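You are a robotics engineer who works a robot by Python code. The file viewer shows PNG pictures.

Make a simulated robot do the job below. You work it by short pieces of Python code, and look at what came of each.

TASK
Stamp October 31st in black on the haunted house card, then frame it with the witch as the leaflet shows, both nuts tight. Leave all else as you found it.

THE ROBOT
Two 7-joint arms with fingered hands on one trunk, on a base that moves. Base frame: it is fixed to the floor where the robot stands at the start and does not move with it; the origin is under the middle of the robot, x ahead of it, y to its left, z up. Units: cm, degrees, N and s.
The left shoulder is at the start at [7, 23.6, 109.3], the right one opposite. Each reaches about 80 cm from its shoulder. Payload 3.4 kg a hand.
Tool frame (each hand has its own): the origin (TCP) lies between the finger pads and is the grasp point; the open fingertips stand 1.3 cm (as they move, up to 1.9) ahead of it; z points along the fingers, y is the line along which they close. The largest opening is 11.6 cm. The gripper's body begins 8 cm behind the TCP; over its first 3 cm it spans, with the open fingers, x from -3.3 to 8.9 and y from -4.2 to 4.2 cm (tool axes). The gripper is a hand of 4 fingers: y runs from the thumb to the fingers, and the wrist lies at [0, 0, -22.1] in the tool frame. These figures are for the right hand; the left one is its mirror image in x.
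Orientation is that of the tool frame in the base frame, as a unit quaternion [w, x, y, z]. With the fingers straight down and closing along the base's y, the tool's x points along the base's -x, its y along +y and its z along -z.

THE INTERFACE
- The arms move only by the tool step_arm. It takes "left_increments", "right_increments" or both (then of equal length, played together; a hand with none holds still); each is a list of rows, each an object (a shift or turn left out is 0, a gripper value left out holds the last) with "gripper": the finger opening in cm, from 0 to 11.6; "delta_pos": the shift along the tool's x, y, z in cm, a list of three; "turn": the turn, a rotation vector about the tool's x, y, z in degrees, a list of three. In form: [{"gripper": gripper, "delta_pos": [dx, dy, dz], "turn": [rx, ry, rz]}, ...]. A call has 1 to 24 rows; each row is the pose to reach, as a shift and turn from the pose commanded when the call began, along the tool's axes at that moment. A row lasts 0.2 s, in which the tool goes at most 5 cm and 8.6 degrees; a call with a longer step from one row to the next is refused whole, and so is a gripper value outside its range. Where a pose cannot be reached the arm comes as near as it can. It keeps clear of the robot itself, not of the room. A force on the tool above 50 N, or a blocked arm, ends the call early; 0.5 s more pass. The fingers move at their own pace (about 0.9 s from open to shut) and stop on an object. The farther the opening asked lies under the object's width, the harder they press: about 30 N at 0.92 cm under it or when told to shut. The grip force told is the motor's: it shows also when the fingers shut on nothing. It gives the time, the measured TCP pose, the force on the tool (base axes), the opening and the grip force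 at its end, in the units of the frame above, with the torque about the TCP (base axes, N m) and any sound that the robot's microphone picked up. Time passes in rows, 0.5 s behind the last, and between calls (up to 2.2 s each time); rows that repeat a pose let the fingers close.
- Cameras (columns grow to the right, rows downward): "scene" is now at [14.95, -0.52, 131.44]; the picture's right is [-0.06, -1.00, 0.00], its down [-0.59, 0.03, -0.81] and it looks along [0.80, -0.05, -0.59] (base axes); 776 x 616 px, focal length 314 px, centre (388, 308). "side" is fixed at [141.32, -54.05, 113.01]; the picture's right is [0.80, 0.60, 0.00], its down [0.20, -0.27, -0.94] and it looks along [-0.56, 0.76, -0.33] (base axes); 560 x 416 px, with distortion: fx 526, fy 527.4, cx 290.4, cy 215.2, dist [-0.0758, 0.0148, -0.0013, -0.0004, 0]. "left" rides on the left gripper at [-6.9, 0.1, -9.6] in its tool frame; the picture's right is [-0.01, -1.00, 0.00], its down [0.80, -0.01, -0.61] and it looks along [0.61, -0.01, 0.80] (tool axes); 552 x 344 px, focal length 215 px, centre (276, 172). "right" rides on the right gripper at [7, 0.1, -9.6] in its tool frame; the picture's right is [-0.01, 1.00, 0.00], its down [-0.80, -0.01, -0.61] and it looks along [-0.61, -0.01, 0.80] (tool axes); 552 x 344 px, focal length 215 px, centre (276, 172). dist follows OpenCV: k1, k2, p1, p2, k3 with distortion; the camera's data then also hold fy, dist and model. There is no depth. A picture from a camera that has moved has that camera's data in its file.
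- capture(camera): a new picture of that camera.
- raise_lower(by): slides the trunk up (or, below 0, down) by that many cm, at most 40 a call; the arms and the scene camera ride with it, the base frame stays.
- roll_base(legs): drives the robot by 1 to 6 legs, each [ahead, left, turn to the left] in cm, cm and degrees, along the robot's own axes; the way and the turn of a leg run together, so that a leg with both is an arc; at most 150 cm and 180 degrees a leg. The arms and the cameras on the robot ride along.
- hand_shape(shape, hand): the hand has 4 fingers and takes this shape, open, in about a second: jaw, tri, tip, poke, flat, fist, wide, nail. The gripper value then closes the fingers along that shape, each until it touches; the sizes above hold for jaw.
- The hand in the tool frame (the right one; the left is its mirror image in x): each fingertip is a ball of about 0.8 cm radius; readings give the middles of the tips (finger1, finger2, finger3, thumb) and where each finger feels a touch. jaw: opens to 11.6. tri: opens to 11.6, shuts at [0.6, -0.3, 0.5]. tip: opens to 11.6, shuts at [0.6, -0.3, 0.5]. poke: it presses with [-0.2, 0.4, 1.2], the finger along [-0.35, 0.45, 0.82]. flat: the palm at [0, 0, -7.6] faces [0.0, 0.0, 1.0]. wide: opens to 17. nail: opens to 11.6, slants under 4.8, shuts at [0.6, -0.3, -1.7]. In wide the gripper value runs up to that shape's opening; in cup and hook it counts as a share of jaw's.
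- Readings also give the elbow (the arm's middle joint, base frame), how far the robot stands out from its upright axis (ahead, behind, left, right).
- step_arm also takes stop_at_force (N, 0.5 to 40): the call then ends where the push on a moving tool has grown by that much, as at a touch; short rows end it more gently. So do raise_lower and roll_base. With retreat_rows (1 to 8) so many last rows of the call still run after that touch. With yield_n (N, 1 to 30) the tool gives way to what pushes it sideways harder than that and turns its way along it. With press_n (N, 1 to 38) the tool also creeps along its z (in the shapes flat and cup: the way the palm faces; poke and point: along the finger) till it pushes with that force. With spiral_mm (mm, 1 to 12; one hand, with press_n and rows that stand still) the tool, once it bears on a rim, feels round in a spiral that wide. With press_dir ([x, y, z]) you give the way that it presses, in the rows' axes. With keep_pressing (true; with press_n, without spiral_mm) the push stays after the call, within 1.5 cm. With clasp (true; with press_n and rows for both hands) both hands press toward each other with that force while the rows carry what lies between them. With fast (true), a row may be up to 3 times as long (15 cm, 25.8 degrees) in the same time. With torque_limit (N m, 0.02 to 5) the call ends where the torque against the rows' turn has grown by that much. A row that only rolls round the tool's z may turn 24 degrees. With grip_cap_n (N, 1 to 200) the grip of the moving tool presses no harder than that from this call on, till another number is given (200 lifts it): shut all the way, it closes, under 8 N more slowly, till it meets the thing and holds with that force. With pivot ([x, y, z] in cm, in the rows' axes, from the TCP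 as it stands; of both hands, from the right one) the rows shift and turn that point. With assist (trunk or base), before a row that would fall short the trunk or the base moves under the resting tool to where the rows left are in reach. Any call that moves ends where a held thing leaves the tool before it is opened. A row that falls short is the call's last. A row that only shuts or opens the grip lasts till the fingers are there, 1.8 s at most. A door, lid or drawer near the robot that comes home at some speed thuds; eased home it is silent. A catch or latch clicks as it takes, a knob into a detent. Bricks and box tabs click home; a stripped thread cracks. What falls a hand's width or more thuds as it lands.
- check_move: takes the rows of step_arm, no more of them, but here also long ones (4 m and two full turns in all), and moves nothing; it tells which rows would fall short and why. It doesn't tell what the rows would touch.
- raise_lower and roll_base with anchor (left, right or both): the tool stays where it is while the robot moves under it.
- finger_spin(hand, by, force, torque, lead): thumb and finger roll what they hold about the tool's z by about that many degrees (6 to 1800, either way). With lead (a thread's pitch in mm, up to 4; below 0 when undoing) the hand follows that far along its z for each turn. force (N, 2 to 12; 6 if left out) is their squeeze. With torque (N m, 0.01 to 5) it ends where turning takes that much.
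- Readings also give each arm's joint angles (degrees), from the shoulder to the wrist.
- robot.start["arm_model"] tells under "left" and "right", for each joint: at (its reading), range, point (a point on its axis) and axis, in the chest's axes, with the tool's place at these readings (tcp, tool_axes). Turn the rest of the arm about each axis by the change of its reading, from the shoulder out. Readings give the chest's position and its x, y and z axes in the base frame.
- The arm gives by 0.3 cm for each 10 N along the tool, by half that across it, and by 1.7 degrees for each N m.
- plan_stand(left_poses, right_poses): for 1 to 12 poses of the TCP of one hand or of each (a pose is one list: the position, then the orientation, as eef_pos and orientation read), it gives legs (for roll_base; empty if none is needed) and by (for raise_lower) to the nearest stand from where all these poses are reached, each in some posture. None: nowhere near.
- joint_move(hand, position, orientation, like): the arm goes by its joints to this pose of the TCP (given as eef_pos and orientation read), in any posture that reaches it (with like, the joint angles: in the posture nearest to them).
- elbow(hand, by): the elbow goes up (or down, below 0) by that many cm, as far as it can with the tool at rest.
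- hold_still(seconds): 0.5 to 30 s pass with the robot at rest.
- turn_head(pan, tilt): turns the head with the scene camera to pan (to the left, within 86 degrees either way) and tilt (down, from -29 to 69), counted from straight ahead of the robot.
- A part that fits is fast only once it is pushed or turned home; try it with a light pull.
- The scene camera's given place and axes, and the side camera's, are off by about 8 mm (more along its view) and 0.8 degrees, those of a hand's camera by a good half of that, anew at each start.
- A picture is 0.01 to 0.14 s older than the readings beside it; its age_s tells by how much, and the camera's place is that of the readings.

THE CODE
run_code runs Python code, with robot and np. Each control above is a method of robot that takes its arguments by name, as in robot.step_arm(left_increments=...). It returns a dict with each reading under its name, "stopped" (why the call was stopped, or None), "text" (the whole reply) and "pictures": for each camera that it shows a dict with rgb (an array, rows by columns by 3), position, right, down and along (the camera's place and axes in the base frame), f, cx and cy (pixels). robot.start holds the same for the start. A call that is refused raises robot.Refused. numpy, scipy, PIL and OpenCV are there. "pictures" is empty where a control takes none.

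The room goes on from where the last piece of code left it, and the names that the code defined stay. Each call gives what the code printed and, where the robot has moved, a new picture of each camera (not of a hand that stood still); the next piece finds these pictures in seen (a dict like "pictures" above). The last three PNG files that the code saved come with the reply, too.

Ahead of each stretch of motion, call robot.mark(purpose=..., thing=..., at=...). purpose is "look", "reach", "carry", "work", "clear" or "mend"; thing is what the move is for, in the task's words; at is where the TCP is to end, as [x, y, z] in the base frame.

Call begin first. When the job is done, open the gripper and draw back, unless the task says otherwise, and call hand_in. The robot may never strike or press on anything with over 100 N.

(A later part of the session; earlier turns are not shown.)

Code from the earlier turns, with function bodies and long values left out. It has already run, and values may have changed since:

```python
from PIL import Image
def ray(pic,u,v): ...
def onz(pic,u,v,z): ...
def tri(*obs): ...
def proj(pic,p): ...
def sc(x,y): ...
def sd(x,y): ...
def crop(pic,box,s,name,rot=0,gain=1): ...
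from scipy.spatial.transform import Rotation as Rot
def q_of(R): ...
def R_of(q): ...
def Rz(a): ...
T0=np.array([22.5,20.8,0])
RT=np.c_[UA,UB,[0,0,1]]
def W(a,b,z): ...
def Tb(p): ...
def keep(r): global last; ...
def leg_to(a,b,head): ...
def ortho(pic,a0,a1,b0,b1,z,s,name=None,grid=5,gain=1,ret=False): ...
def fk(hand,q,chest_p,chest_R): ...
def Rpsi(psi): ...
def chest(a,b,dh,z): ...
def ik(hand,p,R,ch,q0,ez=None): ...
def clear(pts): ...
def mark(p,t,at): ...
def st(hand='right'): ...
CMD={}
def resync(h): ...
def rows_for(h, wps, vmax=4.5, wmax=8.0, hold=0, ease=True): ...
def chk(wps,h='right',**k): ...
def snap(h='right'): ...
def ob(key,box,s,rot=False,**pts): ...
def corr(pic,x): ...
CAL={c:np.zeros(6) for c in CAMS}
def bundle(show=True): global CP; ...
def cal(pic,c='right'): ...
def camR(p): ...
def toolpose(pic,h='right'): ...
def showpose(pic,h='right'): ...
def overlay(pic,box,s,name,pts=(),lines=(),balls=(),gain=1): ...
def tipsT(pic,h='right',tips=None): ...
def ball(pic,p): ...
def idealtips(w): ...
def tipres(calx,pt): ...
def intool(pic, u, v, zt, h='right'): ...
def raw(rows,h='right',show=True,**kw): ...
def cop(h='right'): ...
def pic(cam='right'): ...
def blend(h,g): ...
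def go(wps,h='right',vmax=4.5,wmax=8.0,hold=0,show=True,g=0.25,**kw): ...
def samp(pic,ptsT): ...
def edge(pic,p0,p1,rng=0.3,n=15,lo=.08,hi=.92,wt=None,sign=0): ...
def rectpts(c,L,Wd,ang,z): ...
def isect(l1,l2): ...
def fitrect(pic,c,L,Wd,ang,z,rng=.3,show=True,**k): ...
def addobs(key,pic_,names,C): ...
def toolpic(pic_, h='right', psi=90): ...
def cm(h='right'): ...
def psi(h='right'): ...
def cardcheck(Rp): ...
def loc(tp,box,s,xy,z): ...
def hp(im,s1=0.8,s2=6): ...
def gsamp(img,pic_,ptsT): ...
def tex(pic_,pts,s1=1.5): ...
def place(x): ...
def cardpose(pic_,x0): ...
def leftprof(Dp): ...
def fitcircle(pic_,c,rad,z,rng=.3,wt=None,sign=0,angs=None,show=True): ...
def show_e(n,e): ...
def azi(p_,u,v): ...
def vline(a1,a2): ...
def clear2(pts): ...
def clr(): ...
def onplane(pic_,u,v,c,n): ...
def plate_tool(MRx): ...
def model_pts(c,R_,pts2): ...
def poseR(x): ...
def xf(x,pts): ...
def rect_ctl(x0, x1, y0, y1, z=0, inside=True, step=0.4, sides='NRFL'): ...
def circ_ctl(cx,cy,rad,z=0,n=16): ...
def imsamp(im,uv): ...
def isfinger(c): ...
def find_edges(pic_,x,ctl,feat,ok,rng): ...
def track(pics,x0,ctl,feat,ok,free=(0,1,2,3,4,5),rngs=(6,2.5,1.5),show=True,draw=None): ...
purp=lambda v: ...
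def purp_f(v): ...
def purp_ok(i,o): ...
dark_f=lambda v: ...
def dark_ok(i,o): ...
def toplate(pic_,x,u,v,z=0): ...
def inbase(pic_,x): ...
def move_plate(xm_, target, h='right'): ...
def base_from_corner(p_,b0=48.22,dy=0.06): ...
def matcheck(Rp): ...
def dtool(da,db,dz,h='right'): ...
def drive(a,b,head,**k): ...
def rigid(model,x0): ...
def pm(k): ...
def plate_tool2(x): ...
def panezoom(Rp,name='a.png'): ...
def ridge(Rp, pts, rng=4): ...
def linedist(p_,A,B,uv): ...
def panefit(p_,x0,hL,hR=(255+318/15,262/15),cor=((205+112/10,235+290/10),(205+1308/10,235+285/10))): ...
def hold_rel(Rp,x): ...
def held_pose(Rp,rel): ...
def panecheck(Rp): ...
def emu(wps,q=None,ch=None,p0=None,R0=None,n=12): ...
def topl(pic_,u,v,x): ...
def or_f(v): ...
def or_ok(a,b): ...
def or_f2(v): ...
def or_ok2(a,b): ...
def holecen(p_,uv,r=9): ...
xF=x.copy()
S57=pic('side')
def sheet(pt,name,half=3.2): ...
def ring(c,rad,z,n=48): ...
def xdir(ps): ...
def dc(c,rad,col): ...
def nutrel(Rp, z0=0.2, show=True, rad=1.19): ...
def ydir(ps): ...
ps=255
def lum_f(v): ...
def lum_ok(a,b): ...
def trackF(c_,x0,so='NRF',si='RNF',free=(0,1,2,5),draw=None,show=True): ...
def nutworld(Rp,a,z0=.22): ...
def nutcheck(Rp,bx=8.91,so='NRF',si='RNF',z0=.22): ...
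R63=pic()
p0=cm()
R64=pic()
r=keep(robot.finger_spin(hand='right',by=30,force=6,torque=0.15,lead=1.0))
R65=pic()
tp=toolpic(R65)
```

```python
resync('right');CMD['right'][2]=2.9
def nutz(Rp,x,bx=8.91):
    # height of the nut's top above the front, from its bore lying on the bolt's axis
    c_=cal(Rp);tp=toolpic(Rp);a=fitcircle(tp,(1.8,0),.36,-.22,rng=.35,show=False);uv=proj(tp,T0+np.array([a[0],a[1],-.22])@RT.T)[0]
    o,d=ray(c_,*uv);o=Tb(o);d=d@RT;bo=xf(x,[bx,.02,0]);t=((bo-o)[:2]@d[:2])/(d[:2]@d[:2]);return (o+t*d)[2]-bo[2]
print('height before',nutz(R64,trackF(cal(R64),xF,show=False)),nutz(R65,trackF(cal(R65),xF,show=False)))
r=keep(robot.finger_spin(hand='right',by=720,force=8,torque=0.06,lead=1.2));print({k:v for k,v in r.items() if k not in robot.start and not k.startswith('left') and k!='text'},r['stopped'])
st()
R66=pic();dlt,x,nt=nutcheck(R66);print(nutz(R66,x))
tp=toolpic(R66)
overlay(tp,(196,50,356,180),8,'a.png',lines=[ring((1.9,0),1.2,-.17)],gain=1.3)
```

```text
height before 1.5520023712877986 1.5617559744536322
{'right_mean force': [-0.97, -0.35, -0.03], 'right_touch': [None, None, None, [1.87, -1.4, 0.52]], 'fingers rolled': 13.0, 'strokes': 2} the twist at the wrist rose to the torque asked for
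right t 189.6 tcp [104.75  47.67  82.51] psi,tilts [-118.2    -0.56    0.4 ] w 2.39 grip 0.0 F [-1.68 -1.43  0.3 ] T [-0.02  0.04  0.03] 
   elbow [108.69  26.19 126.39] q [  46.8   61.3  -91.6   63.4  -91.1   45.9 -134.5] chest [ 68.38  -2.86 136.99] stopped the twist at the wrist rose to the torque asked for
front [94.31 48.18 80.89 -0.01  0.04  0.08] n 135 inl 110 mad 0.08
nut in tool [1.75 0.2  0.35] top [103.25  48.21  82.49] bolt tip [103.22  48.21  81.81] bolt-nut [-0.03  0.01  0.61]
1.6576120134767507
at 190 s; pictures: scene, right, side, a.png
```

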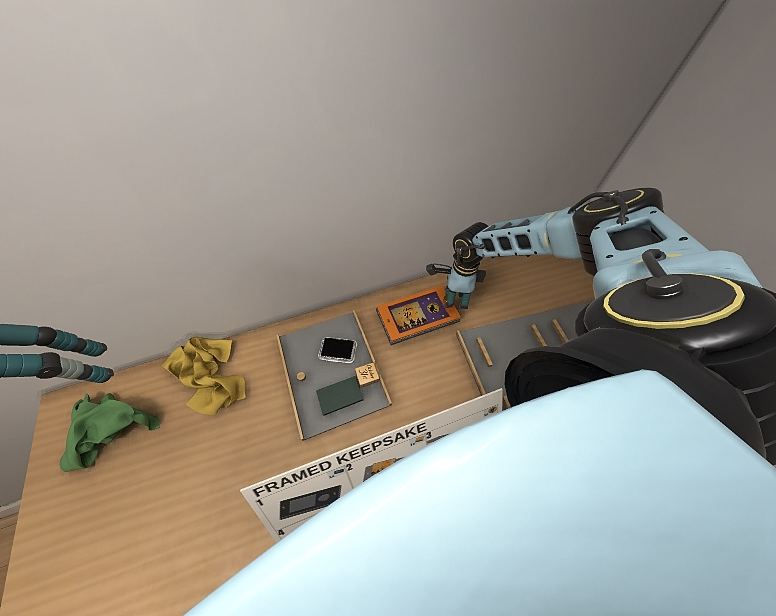

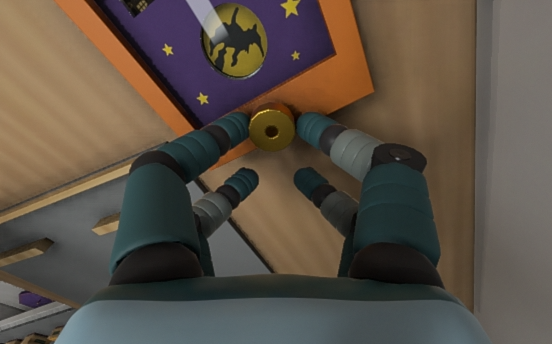

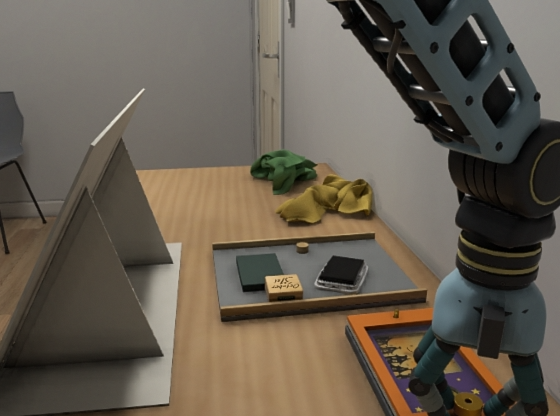

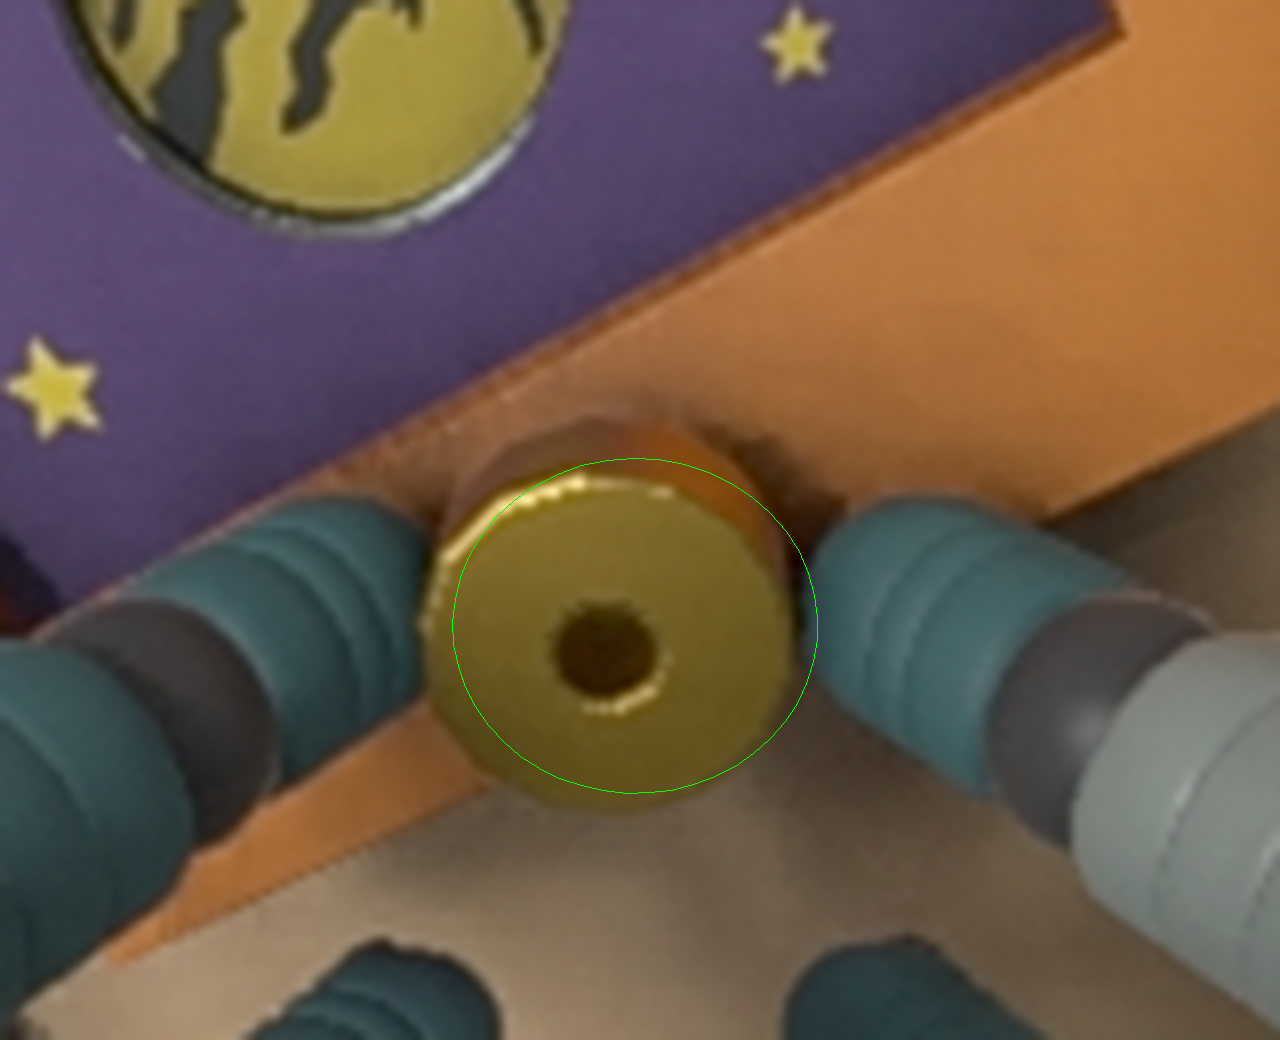

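```python
def trow(g,dp=(0,0,0),rz=0): return dict(gripper=float(g),delta_pos=[float(v) for v in dp],turn=[0.,0.,float(rz)])
PIV=[1.87,-.05,0.]
r=raw([trow(2.2,(-.1,-.14,0)),trow(1.5,(-.1,-.14,0)),trow(1.5,(-.1,-.14,0))],grip_cap_n=10)
R67=pic();dlt,x,nt=nutcheck(R67);print(nutz(R67,x))
rows=[trow(1.5,(0,0,.04+.1*t/360),t) for t in np.arange(1,19)*16.]
c=robot.check_move(right_increments=rows,pivot=PIV) if False else None
```

```text
right t 191.0 tcp [104.8   47.56  82.6 ] psi,tilts [-118.2    -0.56    0.4 ] w 1.89 grip 9.9 F [-2.41 -0.06 -0.3 ] T [ 0.01  0.02 -0.02] 
   elbow [108.66  26.29 126.03] q [  46.8   61.6  -91.7   63.9  -91.4   45.8 -134.1] chest [ 68.41  -2.79 136.92] stopped None
  extra {'right_mean force': [-0.93, 0.61, -0.19], 'right_touch': [[2.01, 1.1, 0.37], None, None, [1.86, -1.28, 0.42]]}
front [94.34 48.29 80.74 -0.01  0.04  0.14] n 134 inl 109 mad 0.08
nut in tool [1.76 0.11 0.35] top [103.29  48.33  82.32] bolt tip [103.25  48.33  81.65] bolt-nut [-0.04  0.02  0.63]
1.6667620803483487
at 191 s; pictures: scene, right, side
```

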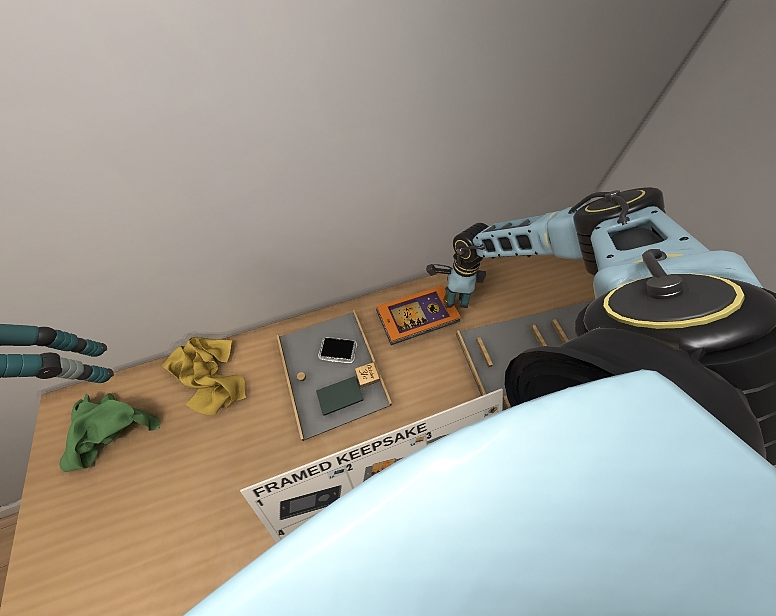

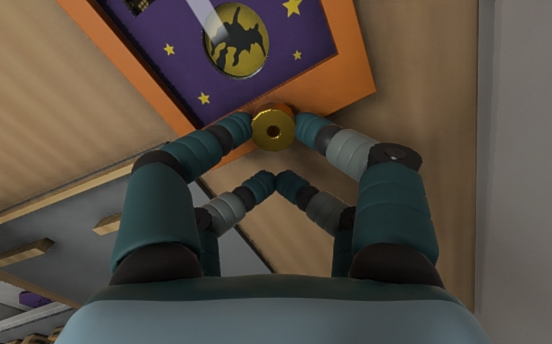

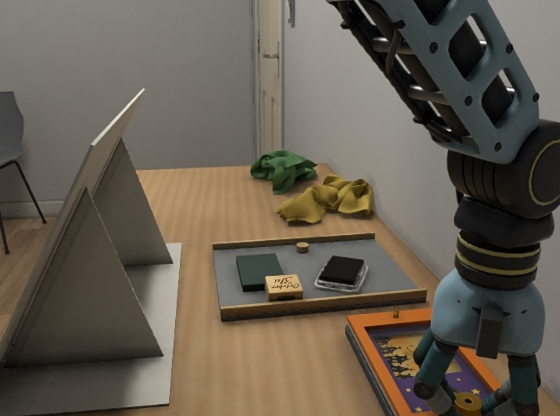

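```python
PIV=[1.78,-.08,0.]
def stroke(total,step=16.,g=1.5,lead=.1,dz0=.04,**kw):
    n=int(np.ceil(abs(total)/step));ts=np.arange(1,n+1)/n*total
    return raw([trow(g,(0,0,dz0*min(1,(i+1)/3)+lead*t/360),t) for i,t in enumerate(ts)],pivot=PIV,**kw)
try:
    r=stroke(285,torque_limit=.1)
except robot.Refused as e:
    print('refused',e);r=None
if r:
    R68=pic();dlt,x,nt=nutcheck(R68,so='NRFL',si='NRFL');print(nutz(R68,x))
```

```text
refused row 1 steps farther than a row can; nothing moved
at 191 s; pictures: scene, side
```

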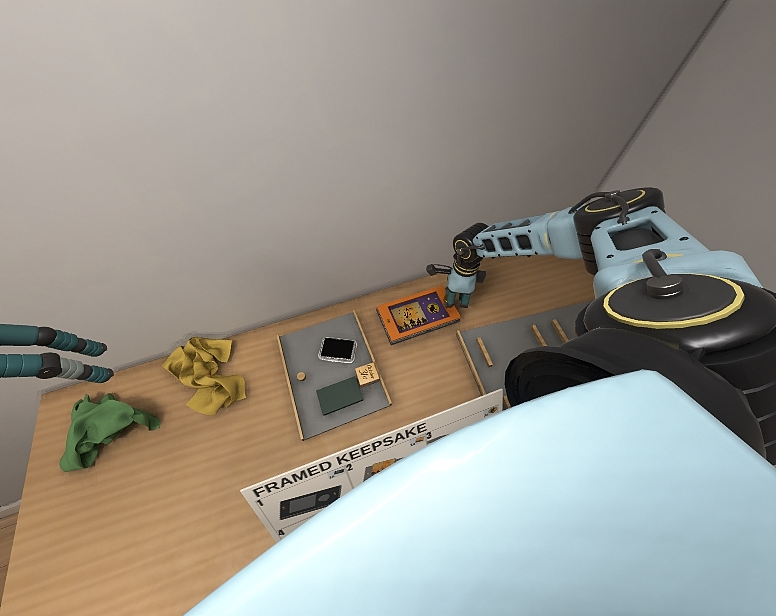

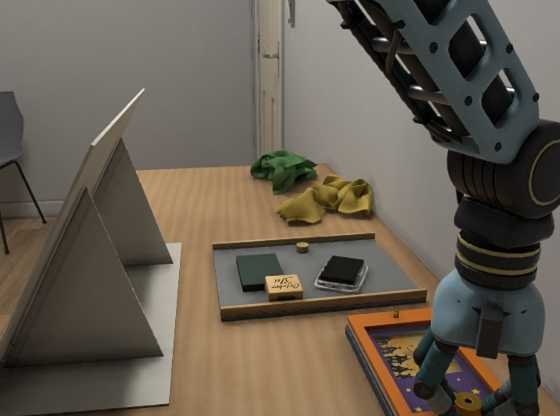

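```python
try:
    r=stroke(285,step=12,torque_limit=.1,fast=True)
except robot.Refused as e:
    print('refused',e);r=None
if r:
    R68=pic();dlt,x,nt=nutcheck(R68,so='NRFL',si='NRFL');print(nutz(R68,x))
```

```text
right t 196.4 tcp [104.45  49.67  82.35] psi,tilts [-43.33  -0.44  -0.47] w 1.95 grip 10.2 F [-1.27 -2.01  2.2 ] T [-0.05  0.05  0.02] 
   elbow [107.2   27.28 124.92] q [ 45.3  56.9 -86.   56.5 -91.4  49.1 146.9] chest [ 68.39  -2.8  136.76] stopped None
  extra {'right_touch': [[1.9, 1.18, 0.34], None, None, [1.83, -1.19, 0.38]]}
front [94.35 48.29 80.66 -0.01  0.04  0.09] n 131 inl 116 mad 0.02
nut in tool [1.71 0.03 0.35] top [103.31  48.44  82.1 ] bolt tip [103.26  48.32  81.58] bolt-nut [-0.05 -0.1   0.77]
1.6937217585713995
at 196 s; pictures: scene, right, side
```

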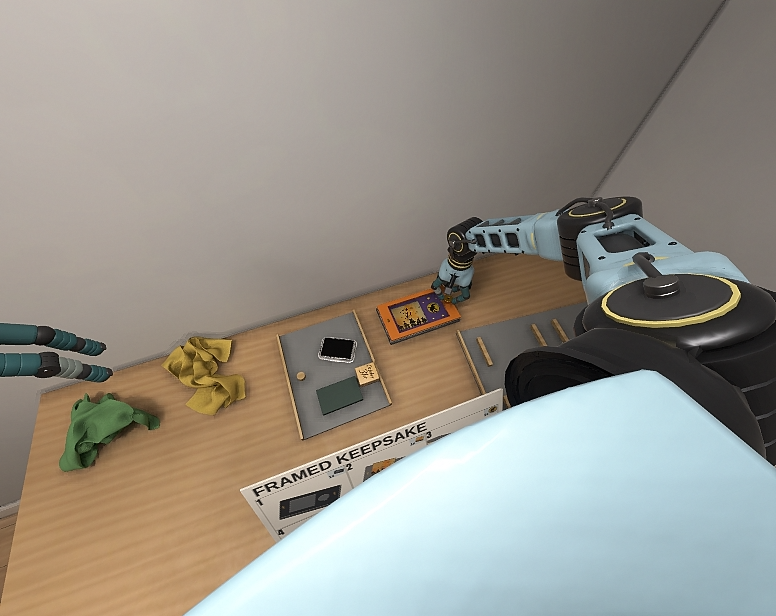

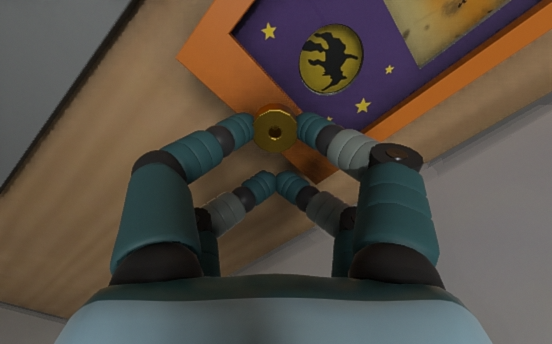

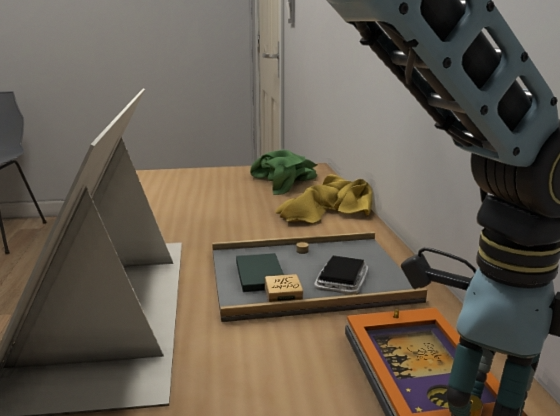

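```python
def back(total,step=22.,up=.15,dz=0.,shift=(0,0)):
    n=int(np.ceil(abs(total)/step));ts=-np.arange(1,n+1)/n*total
    rows=[trow(3.5,(0,0,-.08))]
    Rf=Rot.from_euler('z',-total,degrees=True).as_matrix();sh=Rf@np.array([shift[0],shift[1],0])
    for i,t in enumerate(ts):
        k=(i+1)/n;rows.append(trow(3.5 if i<n-1 else 3.0,(sh[0]*k,sh[1]*k,-up if i<n-2 else dz),t))
    rows+=[trow(1.5,(sh[0],sh[1],dz),-total)]*2
    return raw(rows,pivot=PIV,fast=True,grip_cap_n=10)
r=back(305,dz=-.05)
R69=pic();S69=pic('side');dlt,x,nt=nutcheck(R69,so='NRFL',si='NRFL');print(nutz(R69,x))
crop(S69,(430,370,510,416),14,'a.png',gain=1.3)
tp=toolpic(R69)
overlay(tp,(196,50,356,180),8,'b.png',lines=[ring((1.9,0),1.2,-.17)],gain=1.3)
```

```text
right t 201.3 tcp [105.13  48.18  82.47] psi,tilts [-98.03  -0.52   0.25] w 1.8 grip 10.1 F [-0.88 -0.82  0.8 ] T [-0.06 -0.04  0.06] 
   elbow [108.43  26.4  125.85] q [  45.6   60.7  -89.2   62.1  -91.8   46.7 -155.4] chest [ 68.41  -2.81 136.79] stopped None
  extra {'right_mean force': [-0.51, -0.52, 0.17], 'right_touch': [[1.78, 1.24, 0.36], None, None, [1.92, -1.28, 0.35]]}
front [94.42 48.2  80.85 -0.01  0.04  0.22] n 119 inl 112 mad 0.07
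nut in tool [1.88 0.01 0.35] top [103.3   48.28  82.37] bolt tip [103.33  48.25  81.77] bolt-nut [ 0.02 -0.01  0.7 ]
1.4656481608635232
at 201 s; pictures: scene, right, side, a.png, b.png
```

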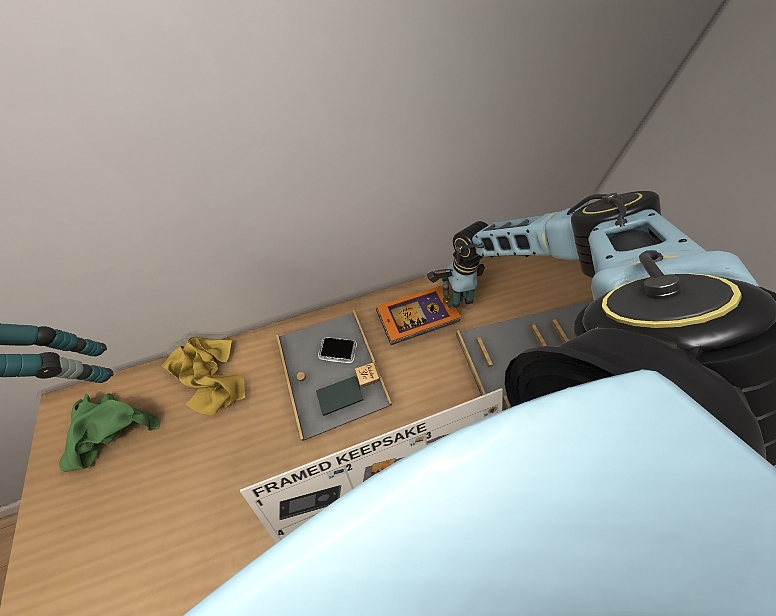

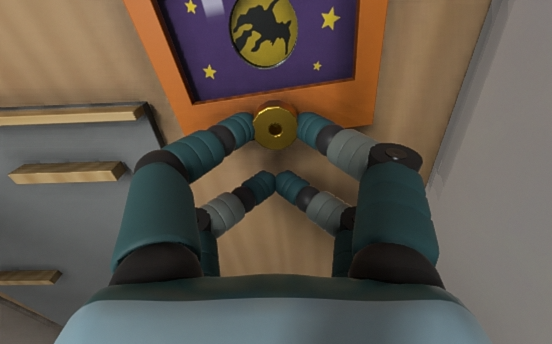

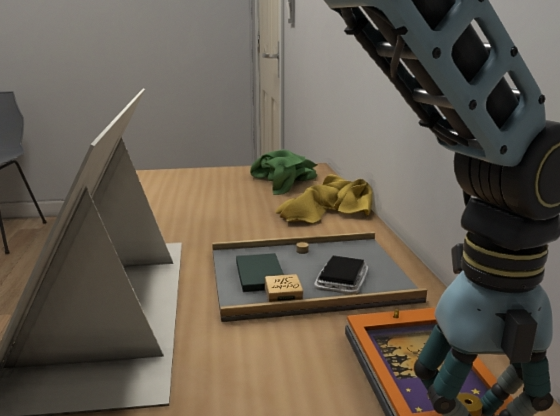

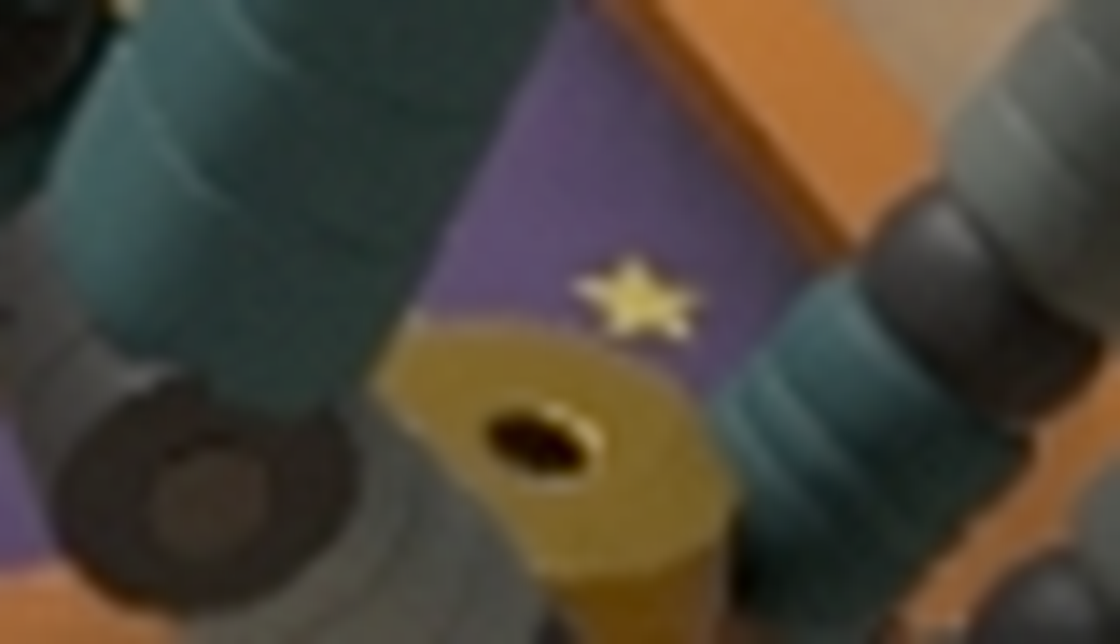

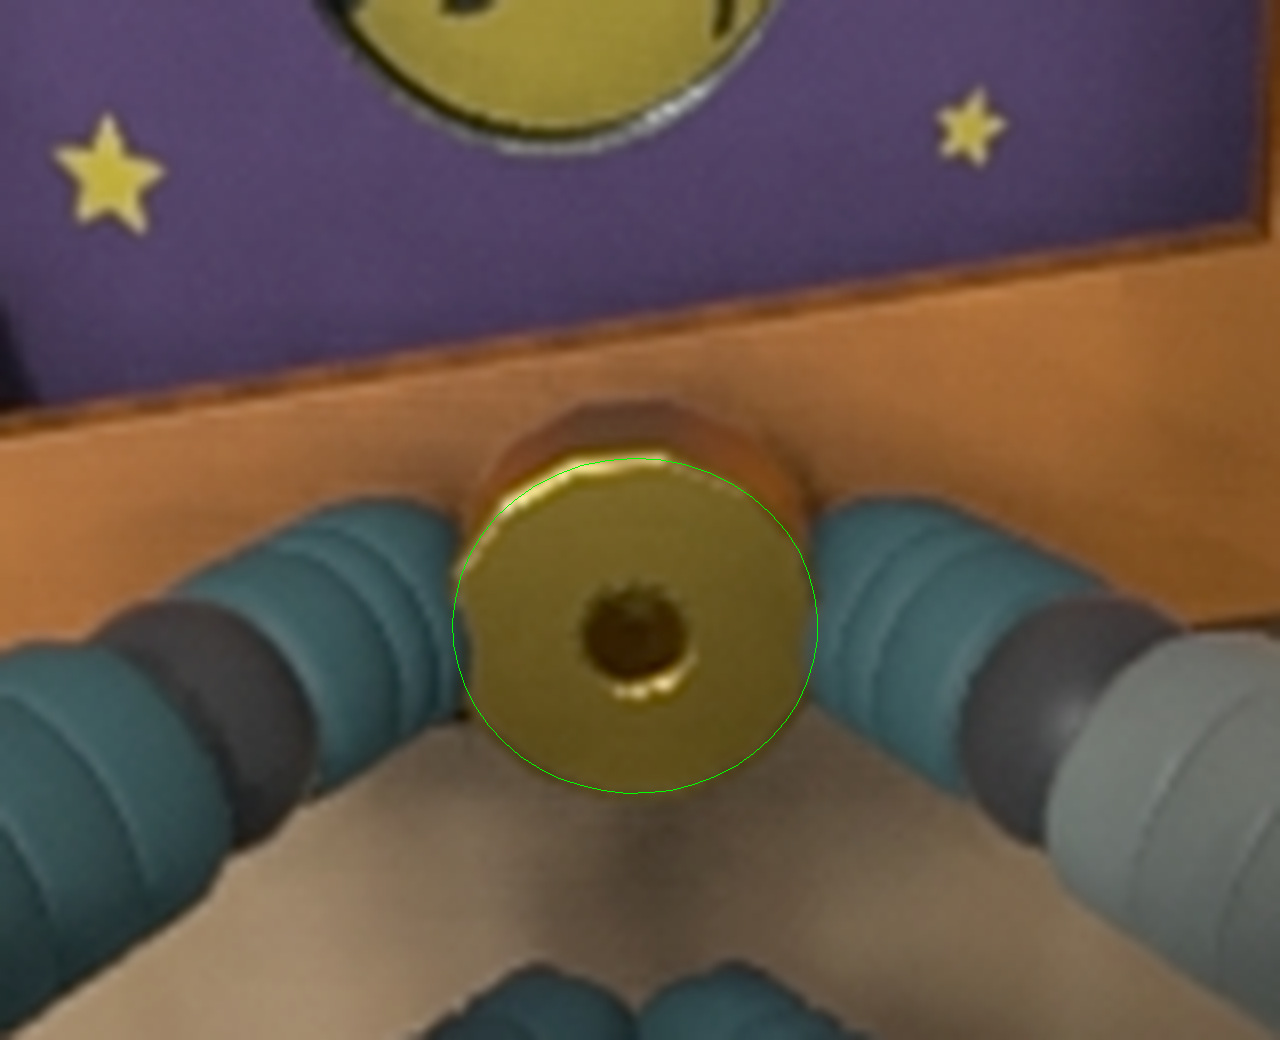

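```python
PIV=[1.84,-.03,0.]
r=stroke(310,step=13,torque_limit=.1,fast=True,dz0=0.0)
R70=pic();dlt,x,nt=nutcheck(R70,so='NRFL',si='NRFL');print(nutz(R70,x))
```

```text
right t 206.9 tcp [104.75  49.58  82.25] psi,tilts [-48.26  -0.46  -0.34] w 1.71 grip 8.4 F [-0.99 -1.88 -0.6 ] T [0.01 0.01 0.04] 
   elbow [106.97  26.95 125.07] q [ 44.9  57.1 -85.8  56.4 -91.5  48.7 151.7] chest [ 68.36  -2.83 136.84] stopped None
  extra {'right_touch': [[1.84, 1.19, 0.37], None, None, [1.91, -1.12, 0.43]]}
front [94.29 48.18 80.76 -0.01  0.04  0.21] n 130 inl 109 mad 0.02
nut in tool [ 1.89 -0.07  0.34] top [103.23  48.34  82.17] bolt tip [103.2   48.24  81.67] bolt-nut [-0.03 -0.09  0.8 ]
1.6055699919473199
at 207 s; pictures: scene, right, side
```

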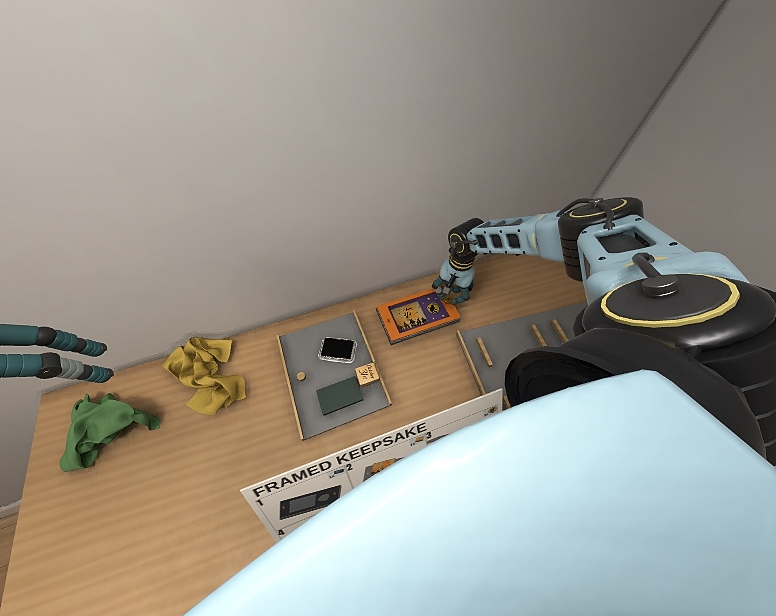

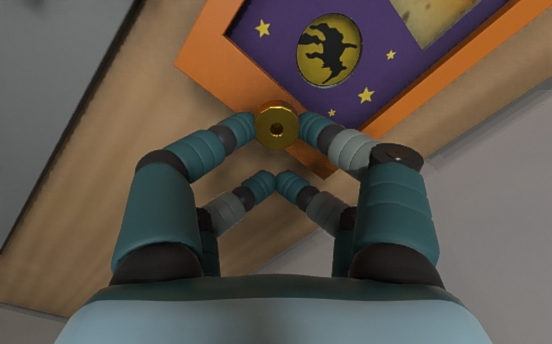

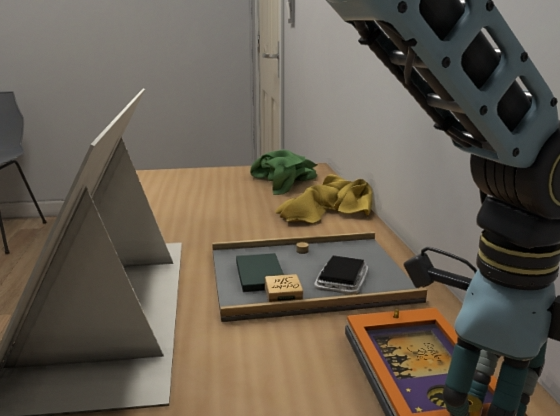

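```python
r=back(310,dz=.05)
R71=pic();S71=pic('side');dlt,x,nt=nutcheck(R71,so='NRFL',si='NRFL');print(nutz(R71,x))
crop(S71,(430,370,510,416),14,'a.png',gain=1.3)
a_,_=nutrel(R71,.22,show=False)
PIV=[float(np.clip(a_[0],1.7,2.0)),float(-a_[1]*.6),0.];print(PIV)
r=stroke(310,step=13,torque_limit=.1,fast=True,dz0=0.0)
R72=pic();dlt,x,nt=nutcheck(R72,so='NRFL',si='NRFL');print(nutz(R72,x))
```

```text
right t 212.1 tcp [105.    48.19  82.25] psi,tilts [-98.08  -0.62   0.3 ] w 1.86 grip 10.4 F [-1.99 -0.35  0.4 ] T [-0.03  0.03  0.07] 
   elbow [108.1   26.38 125.49] q [  46.1   60.1  -90.1   61.   -90.8   46.6 -156.1] chest [ 68.39  -2.78 136.76] stopped None
  extra {'right_mean force': [-1.46, 0.27, -0.35], 'right_touch': [[1.71, 1.14, 0.3], None, None, [1.96, -1.3, 0.43]]}
front [94.42 48.21 80.81 -0.01  0.04  0.22] n 118 inl 113 mad 0.09
nut in tool [1.77 0.14 0.36] top [103.35  48.28  82.15] bolt tip [103.33  48.27  81.73] bolt-nut [-0.02 -0.    0.88]
1.3746349440127261
[1.7674575669755044, -0.08349789163545769, 0.0]
right t 217.6 tcp [104.55  49.49  82.27] psi,tilts [-48.26  -0.23  -0.34] w 1.86 grip 9.4 F [-1.9   0.42  0.1 ] T [0.07 0.05 0.02] 
   elbow [107.11  27.12 124.71] q [ 44.   56.8 -84.6  56.3 -92.2  48.7 151.7] chest [ 68.43  -2.83 137.06] stopped None
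  extra {'right_touch': [[1.65, 1.31, 0.63], None, None, [1.88, -1.29, 0.42]]}
front [94.35 48.18 80.67 -0.01  0.04  0.24] n 130 inl 110 mad 0.01
nut in tool [ 1.73 -0.01  0.35] top [103.28  48.34  81.97] bolt tip [103.26  48.24  81.58] bolt-nut [-0.02 -0.09  0.91]
1.4807770308687793
at 218 s; pictures: scene, side, a.png
```

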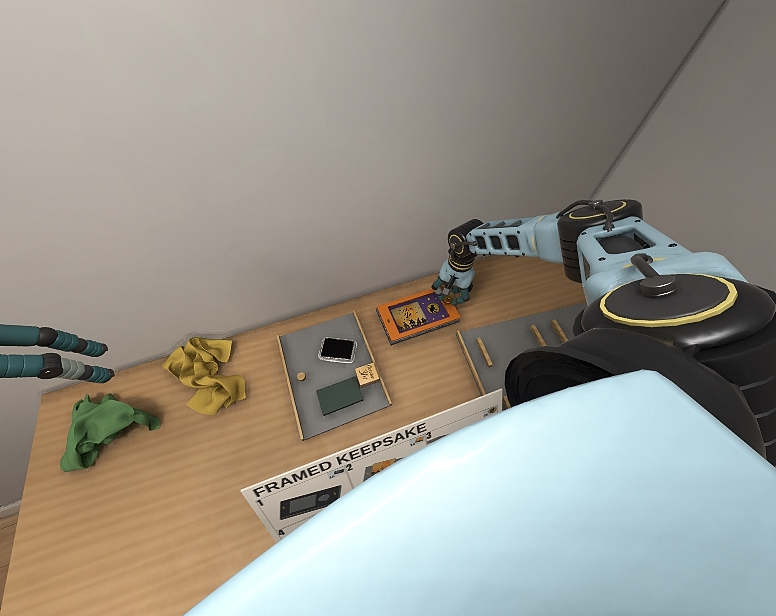

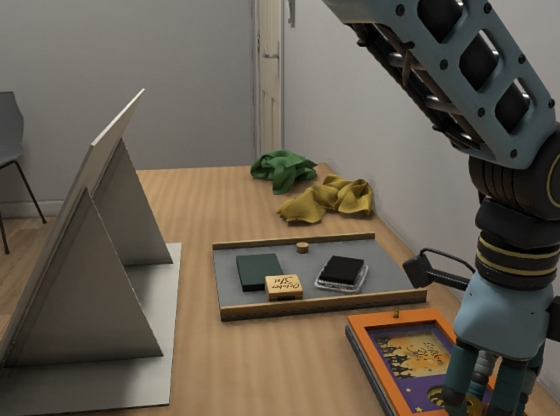

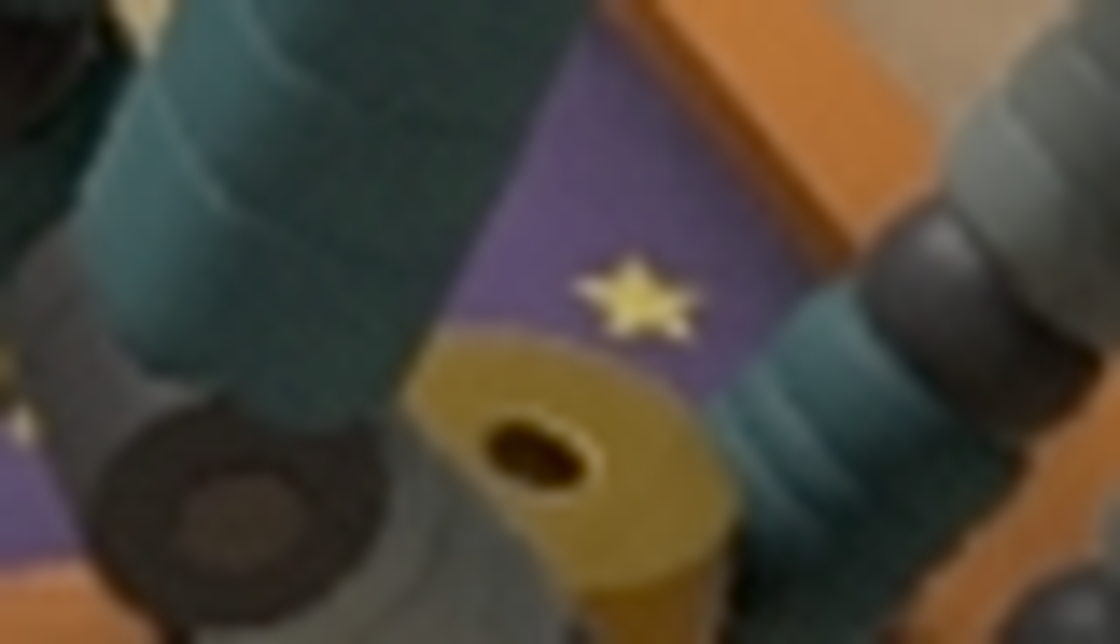

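```python
r=back(310,dz=.0)
R73=pic();S73=pic('side');dlt,x,nt=nutcheck(R73,so='NRFL',si='NRFL');print(nutz(R73,x))
crop(S73,(430,370,510,416),14,'a.png',gain=1.3)
a_,_=nutrel(R73,.22,show=False)
PIV=[float(np.clip(a_[0],1.7,2.0)),float(-a_[1]*.6),0.];print(PIV)
r=stroke(200,step=8.4,torque_limit=.1,dz0=0.0,lead=.05)
R74=pic();dlt,x,nt=nutcheck(R74,so='NRFL',si='NRFL');print(nutz(R74,x))
crop(R74,(0,0,552,344),2,'b.png',gain=1.3)
```

```text
right t 222.8 tcp [105.23  48.05  82.19] psi,tilts [-98.54  -0.46   0.1 ] w 1.93 grip 10.1 F [1.07 0.17 1.  ] T [ 0.07  0.05 -0.01] 
   elbow [108.14  26.29 125.9 ] q [  44.9   60.2  -88.7   60.9  -91.3   46.3 -156. ] chest [ 68.47  -2.77 136.79] stopped None
  extra {'right_mean force': [0.67, -0.58, 1.49], 'right_touch': [[1.88, 1.34, 0.58], None, None, [2.02, -1.2, 0.46]]}
front [94.26 48.17 80.74 -0.01  0.04  0.36] n 119 inl 109 mad 0.07
nut in tool [1.95 0.02 0.35] top [103.3   48.23  81.98] bolt tip [103.17  48.24  81.65] bolt-nut [-0.13  0.03  0.97]
1.511682841736956
[1.9452482580361625, -0.013476304317610597, 0.0]
right t 228.2 tcp [101.46  49.35  82.16] psi,tilts [61.55  0.69 -0.22] w 1.86 grip 10.3 F [-1.49 -2.21 -0.1 ] T [-0.03  0.06 -0.01] 
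   elbow [106.86  27.18 124.72] q [ 46.1  56.1 -87.4  60.8 -95.2  48.9  48.8] chest [ 68.43  -2.78 136.74] stopped None
  extra {'right_touch': [[1.82, 1.3, 0.51], None, None, [1.97, -1.14, 0.39]]}
front [94.46 48.22 80.71 -0.01  0.04  0.07] n 206 inl 173 mad 0.05
nut in tool [ 1.92 -0.08  0.36] top [103.07  48.32  81.94] bolt tip [103.37  48.25  81.63] bolt-nut [ 0.3  -0.06  0.98]
1.860377011610538
at 228 s; pictures: scene, right, side, a.png, b.png
```

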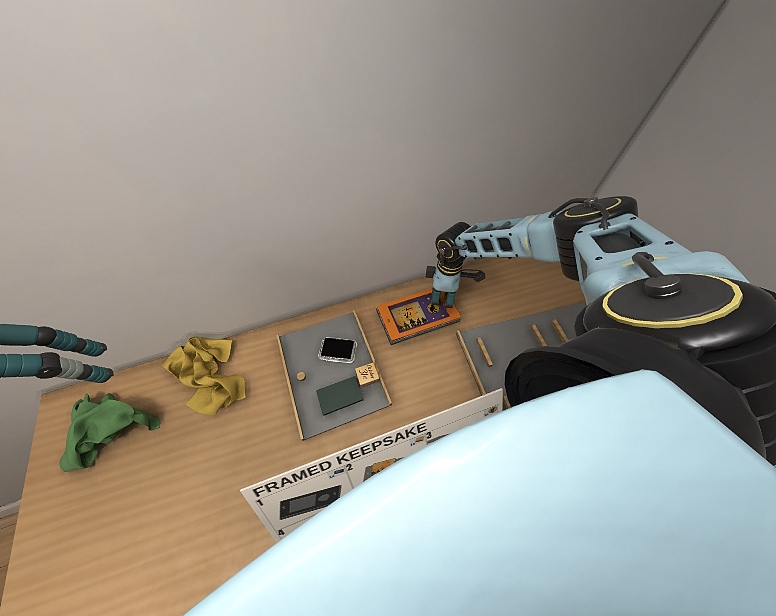

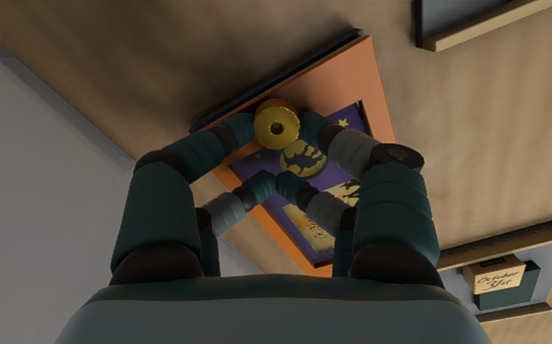

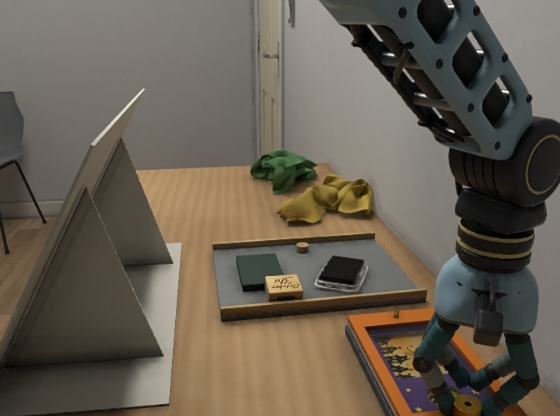

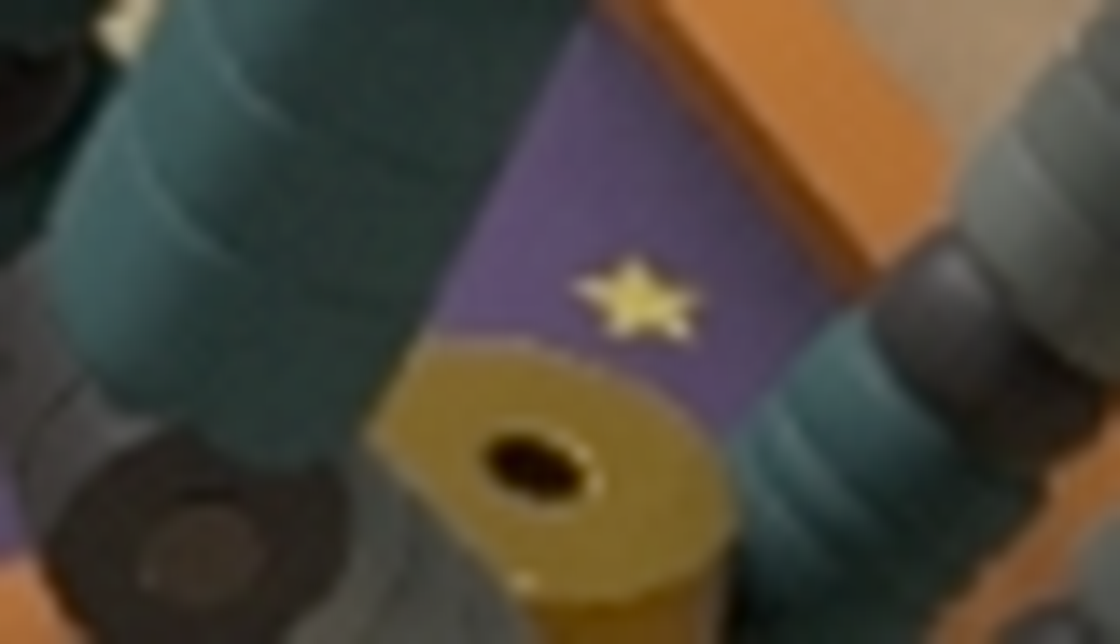

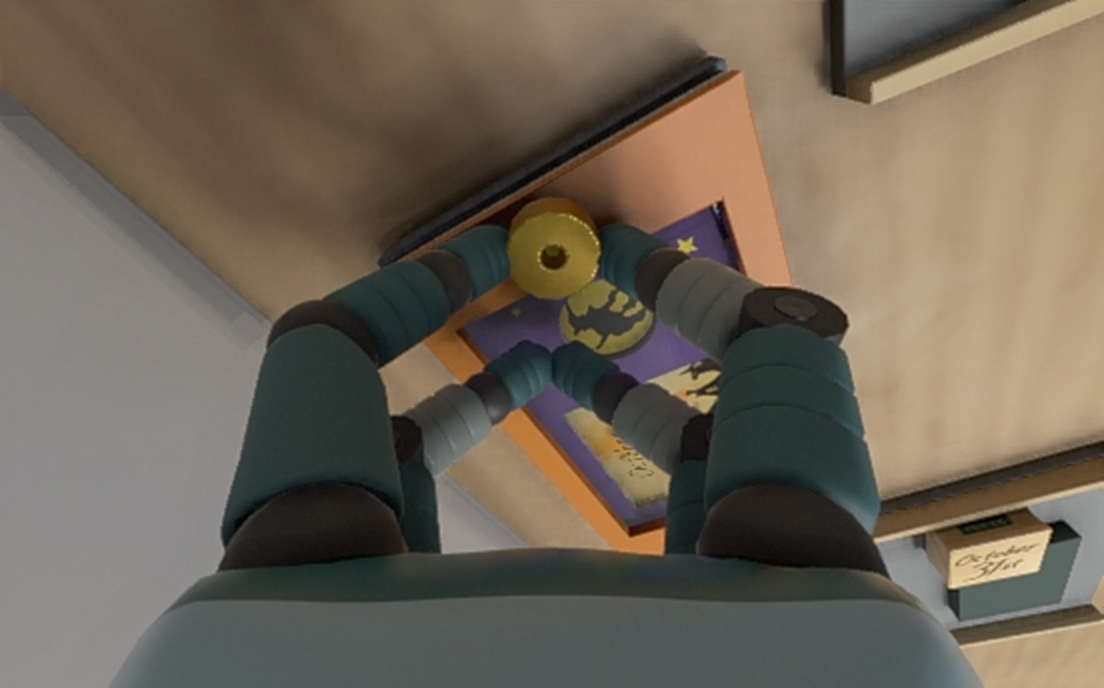

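```python
S74=pic('side');cs=corr(S74,CAL['side'])
for z in(80.75,81.7,82.0,82.3,82.6): print(z,proj(cs,W(103.27,48.2,z)))
ims=[]
for S_ in(S57,S69,S71,S73,S74):
    crop(S_,(445,385,490,416),10,'t.png',gain=1.3);ims.append(Image.open('t.png').copy())
M=Image.new('RGB',(1380,640));[M.paste(im,(460*(i%3),320*(i//3))) for i,im in enumerate(ims)];M.save('a.png')
crop(R74,(245,90,310,155),16,'t.png',gain=1.5)
```

```text
80.75 [[465.49 416.23]]
81.7 [[466.9  407.72]]
82.0 [[467.34 405.  ]]
82.3 [[467.79 402.26]]
82.6 [[468.24 399.52]]
at 228 s; pictures: a.png, t.png
```

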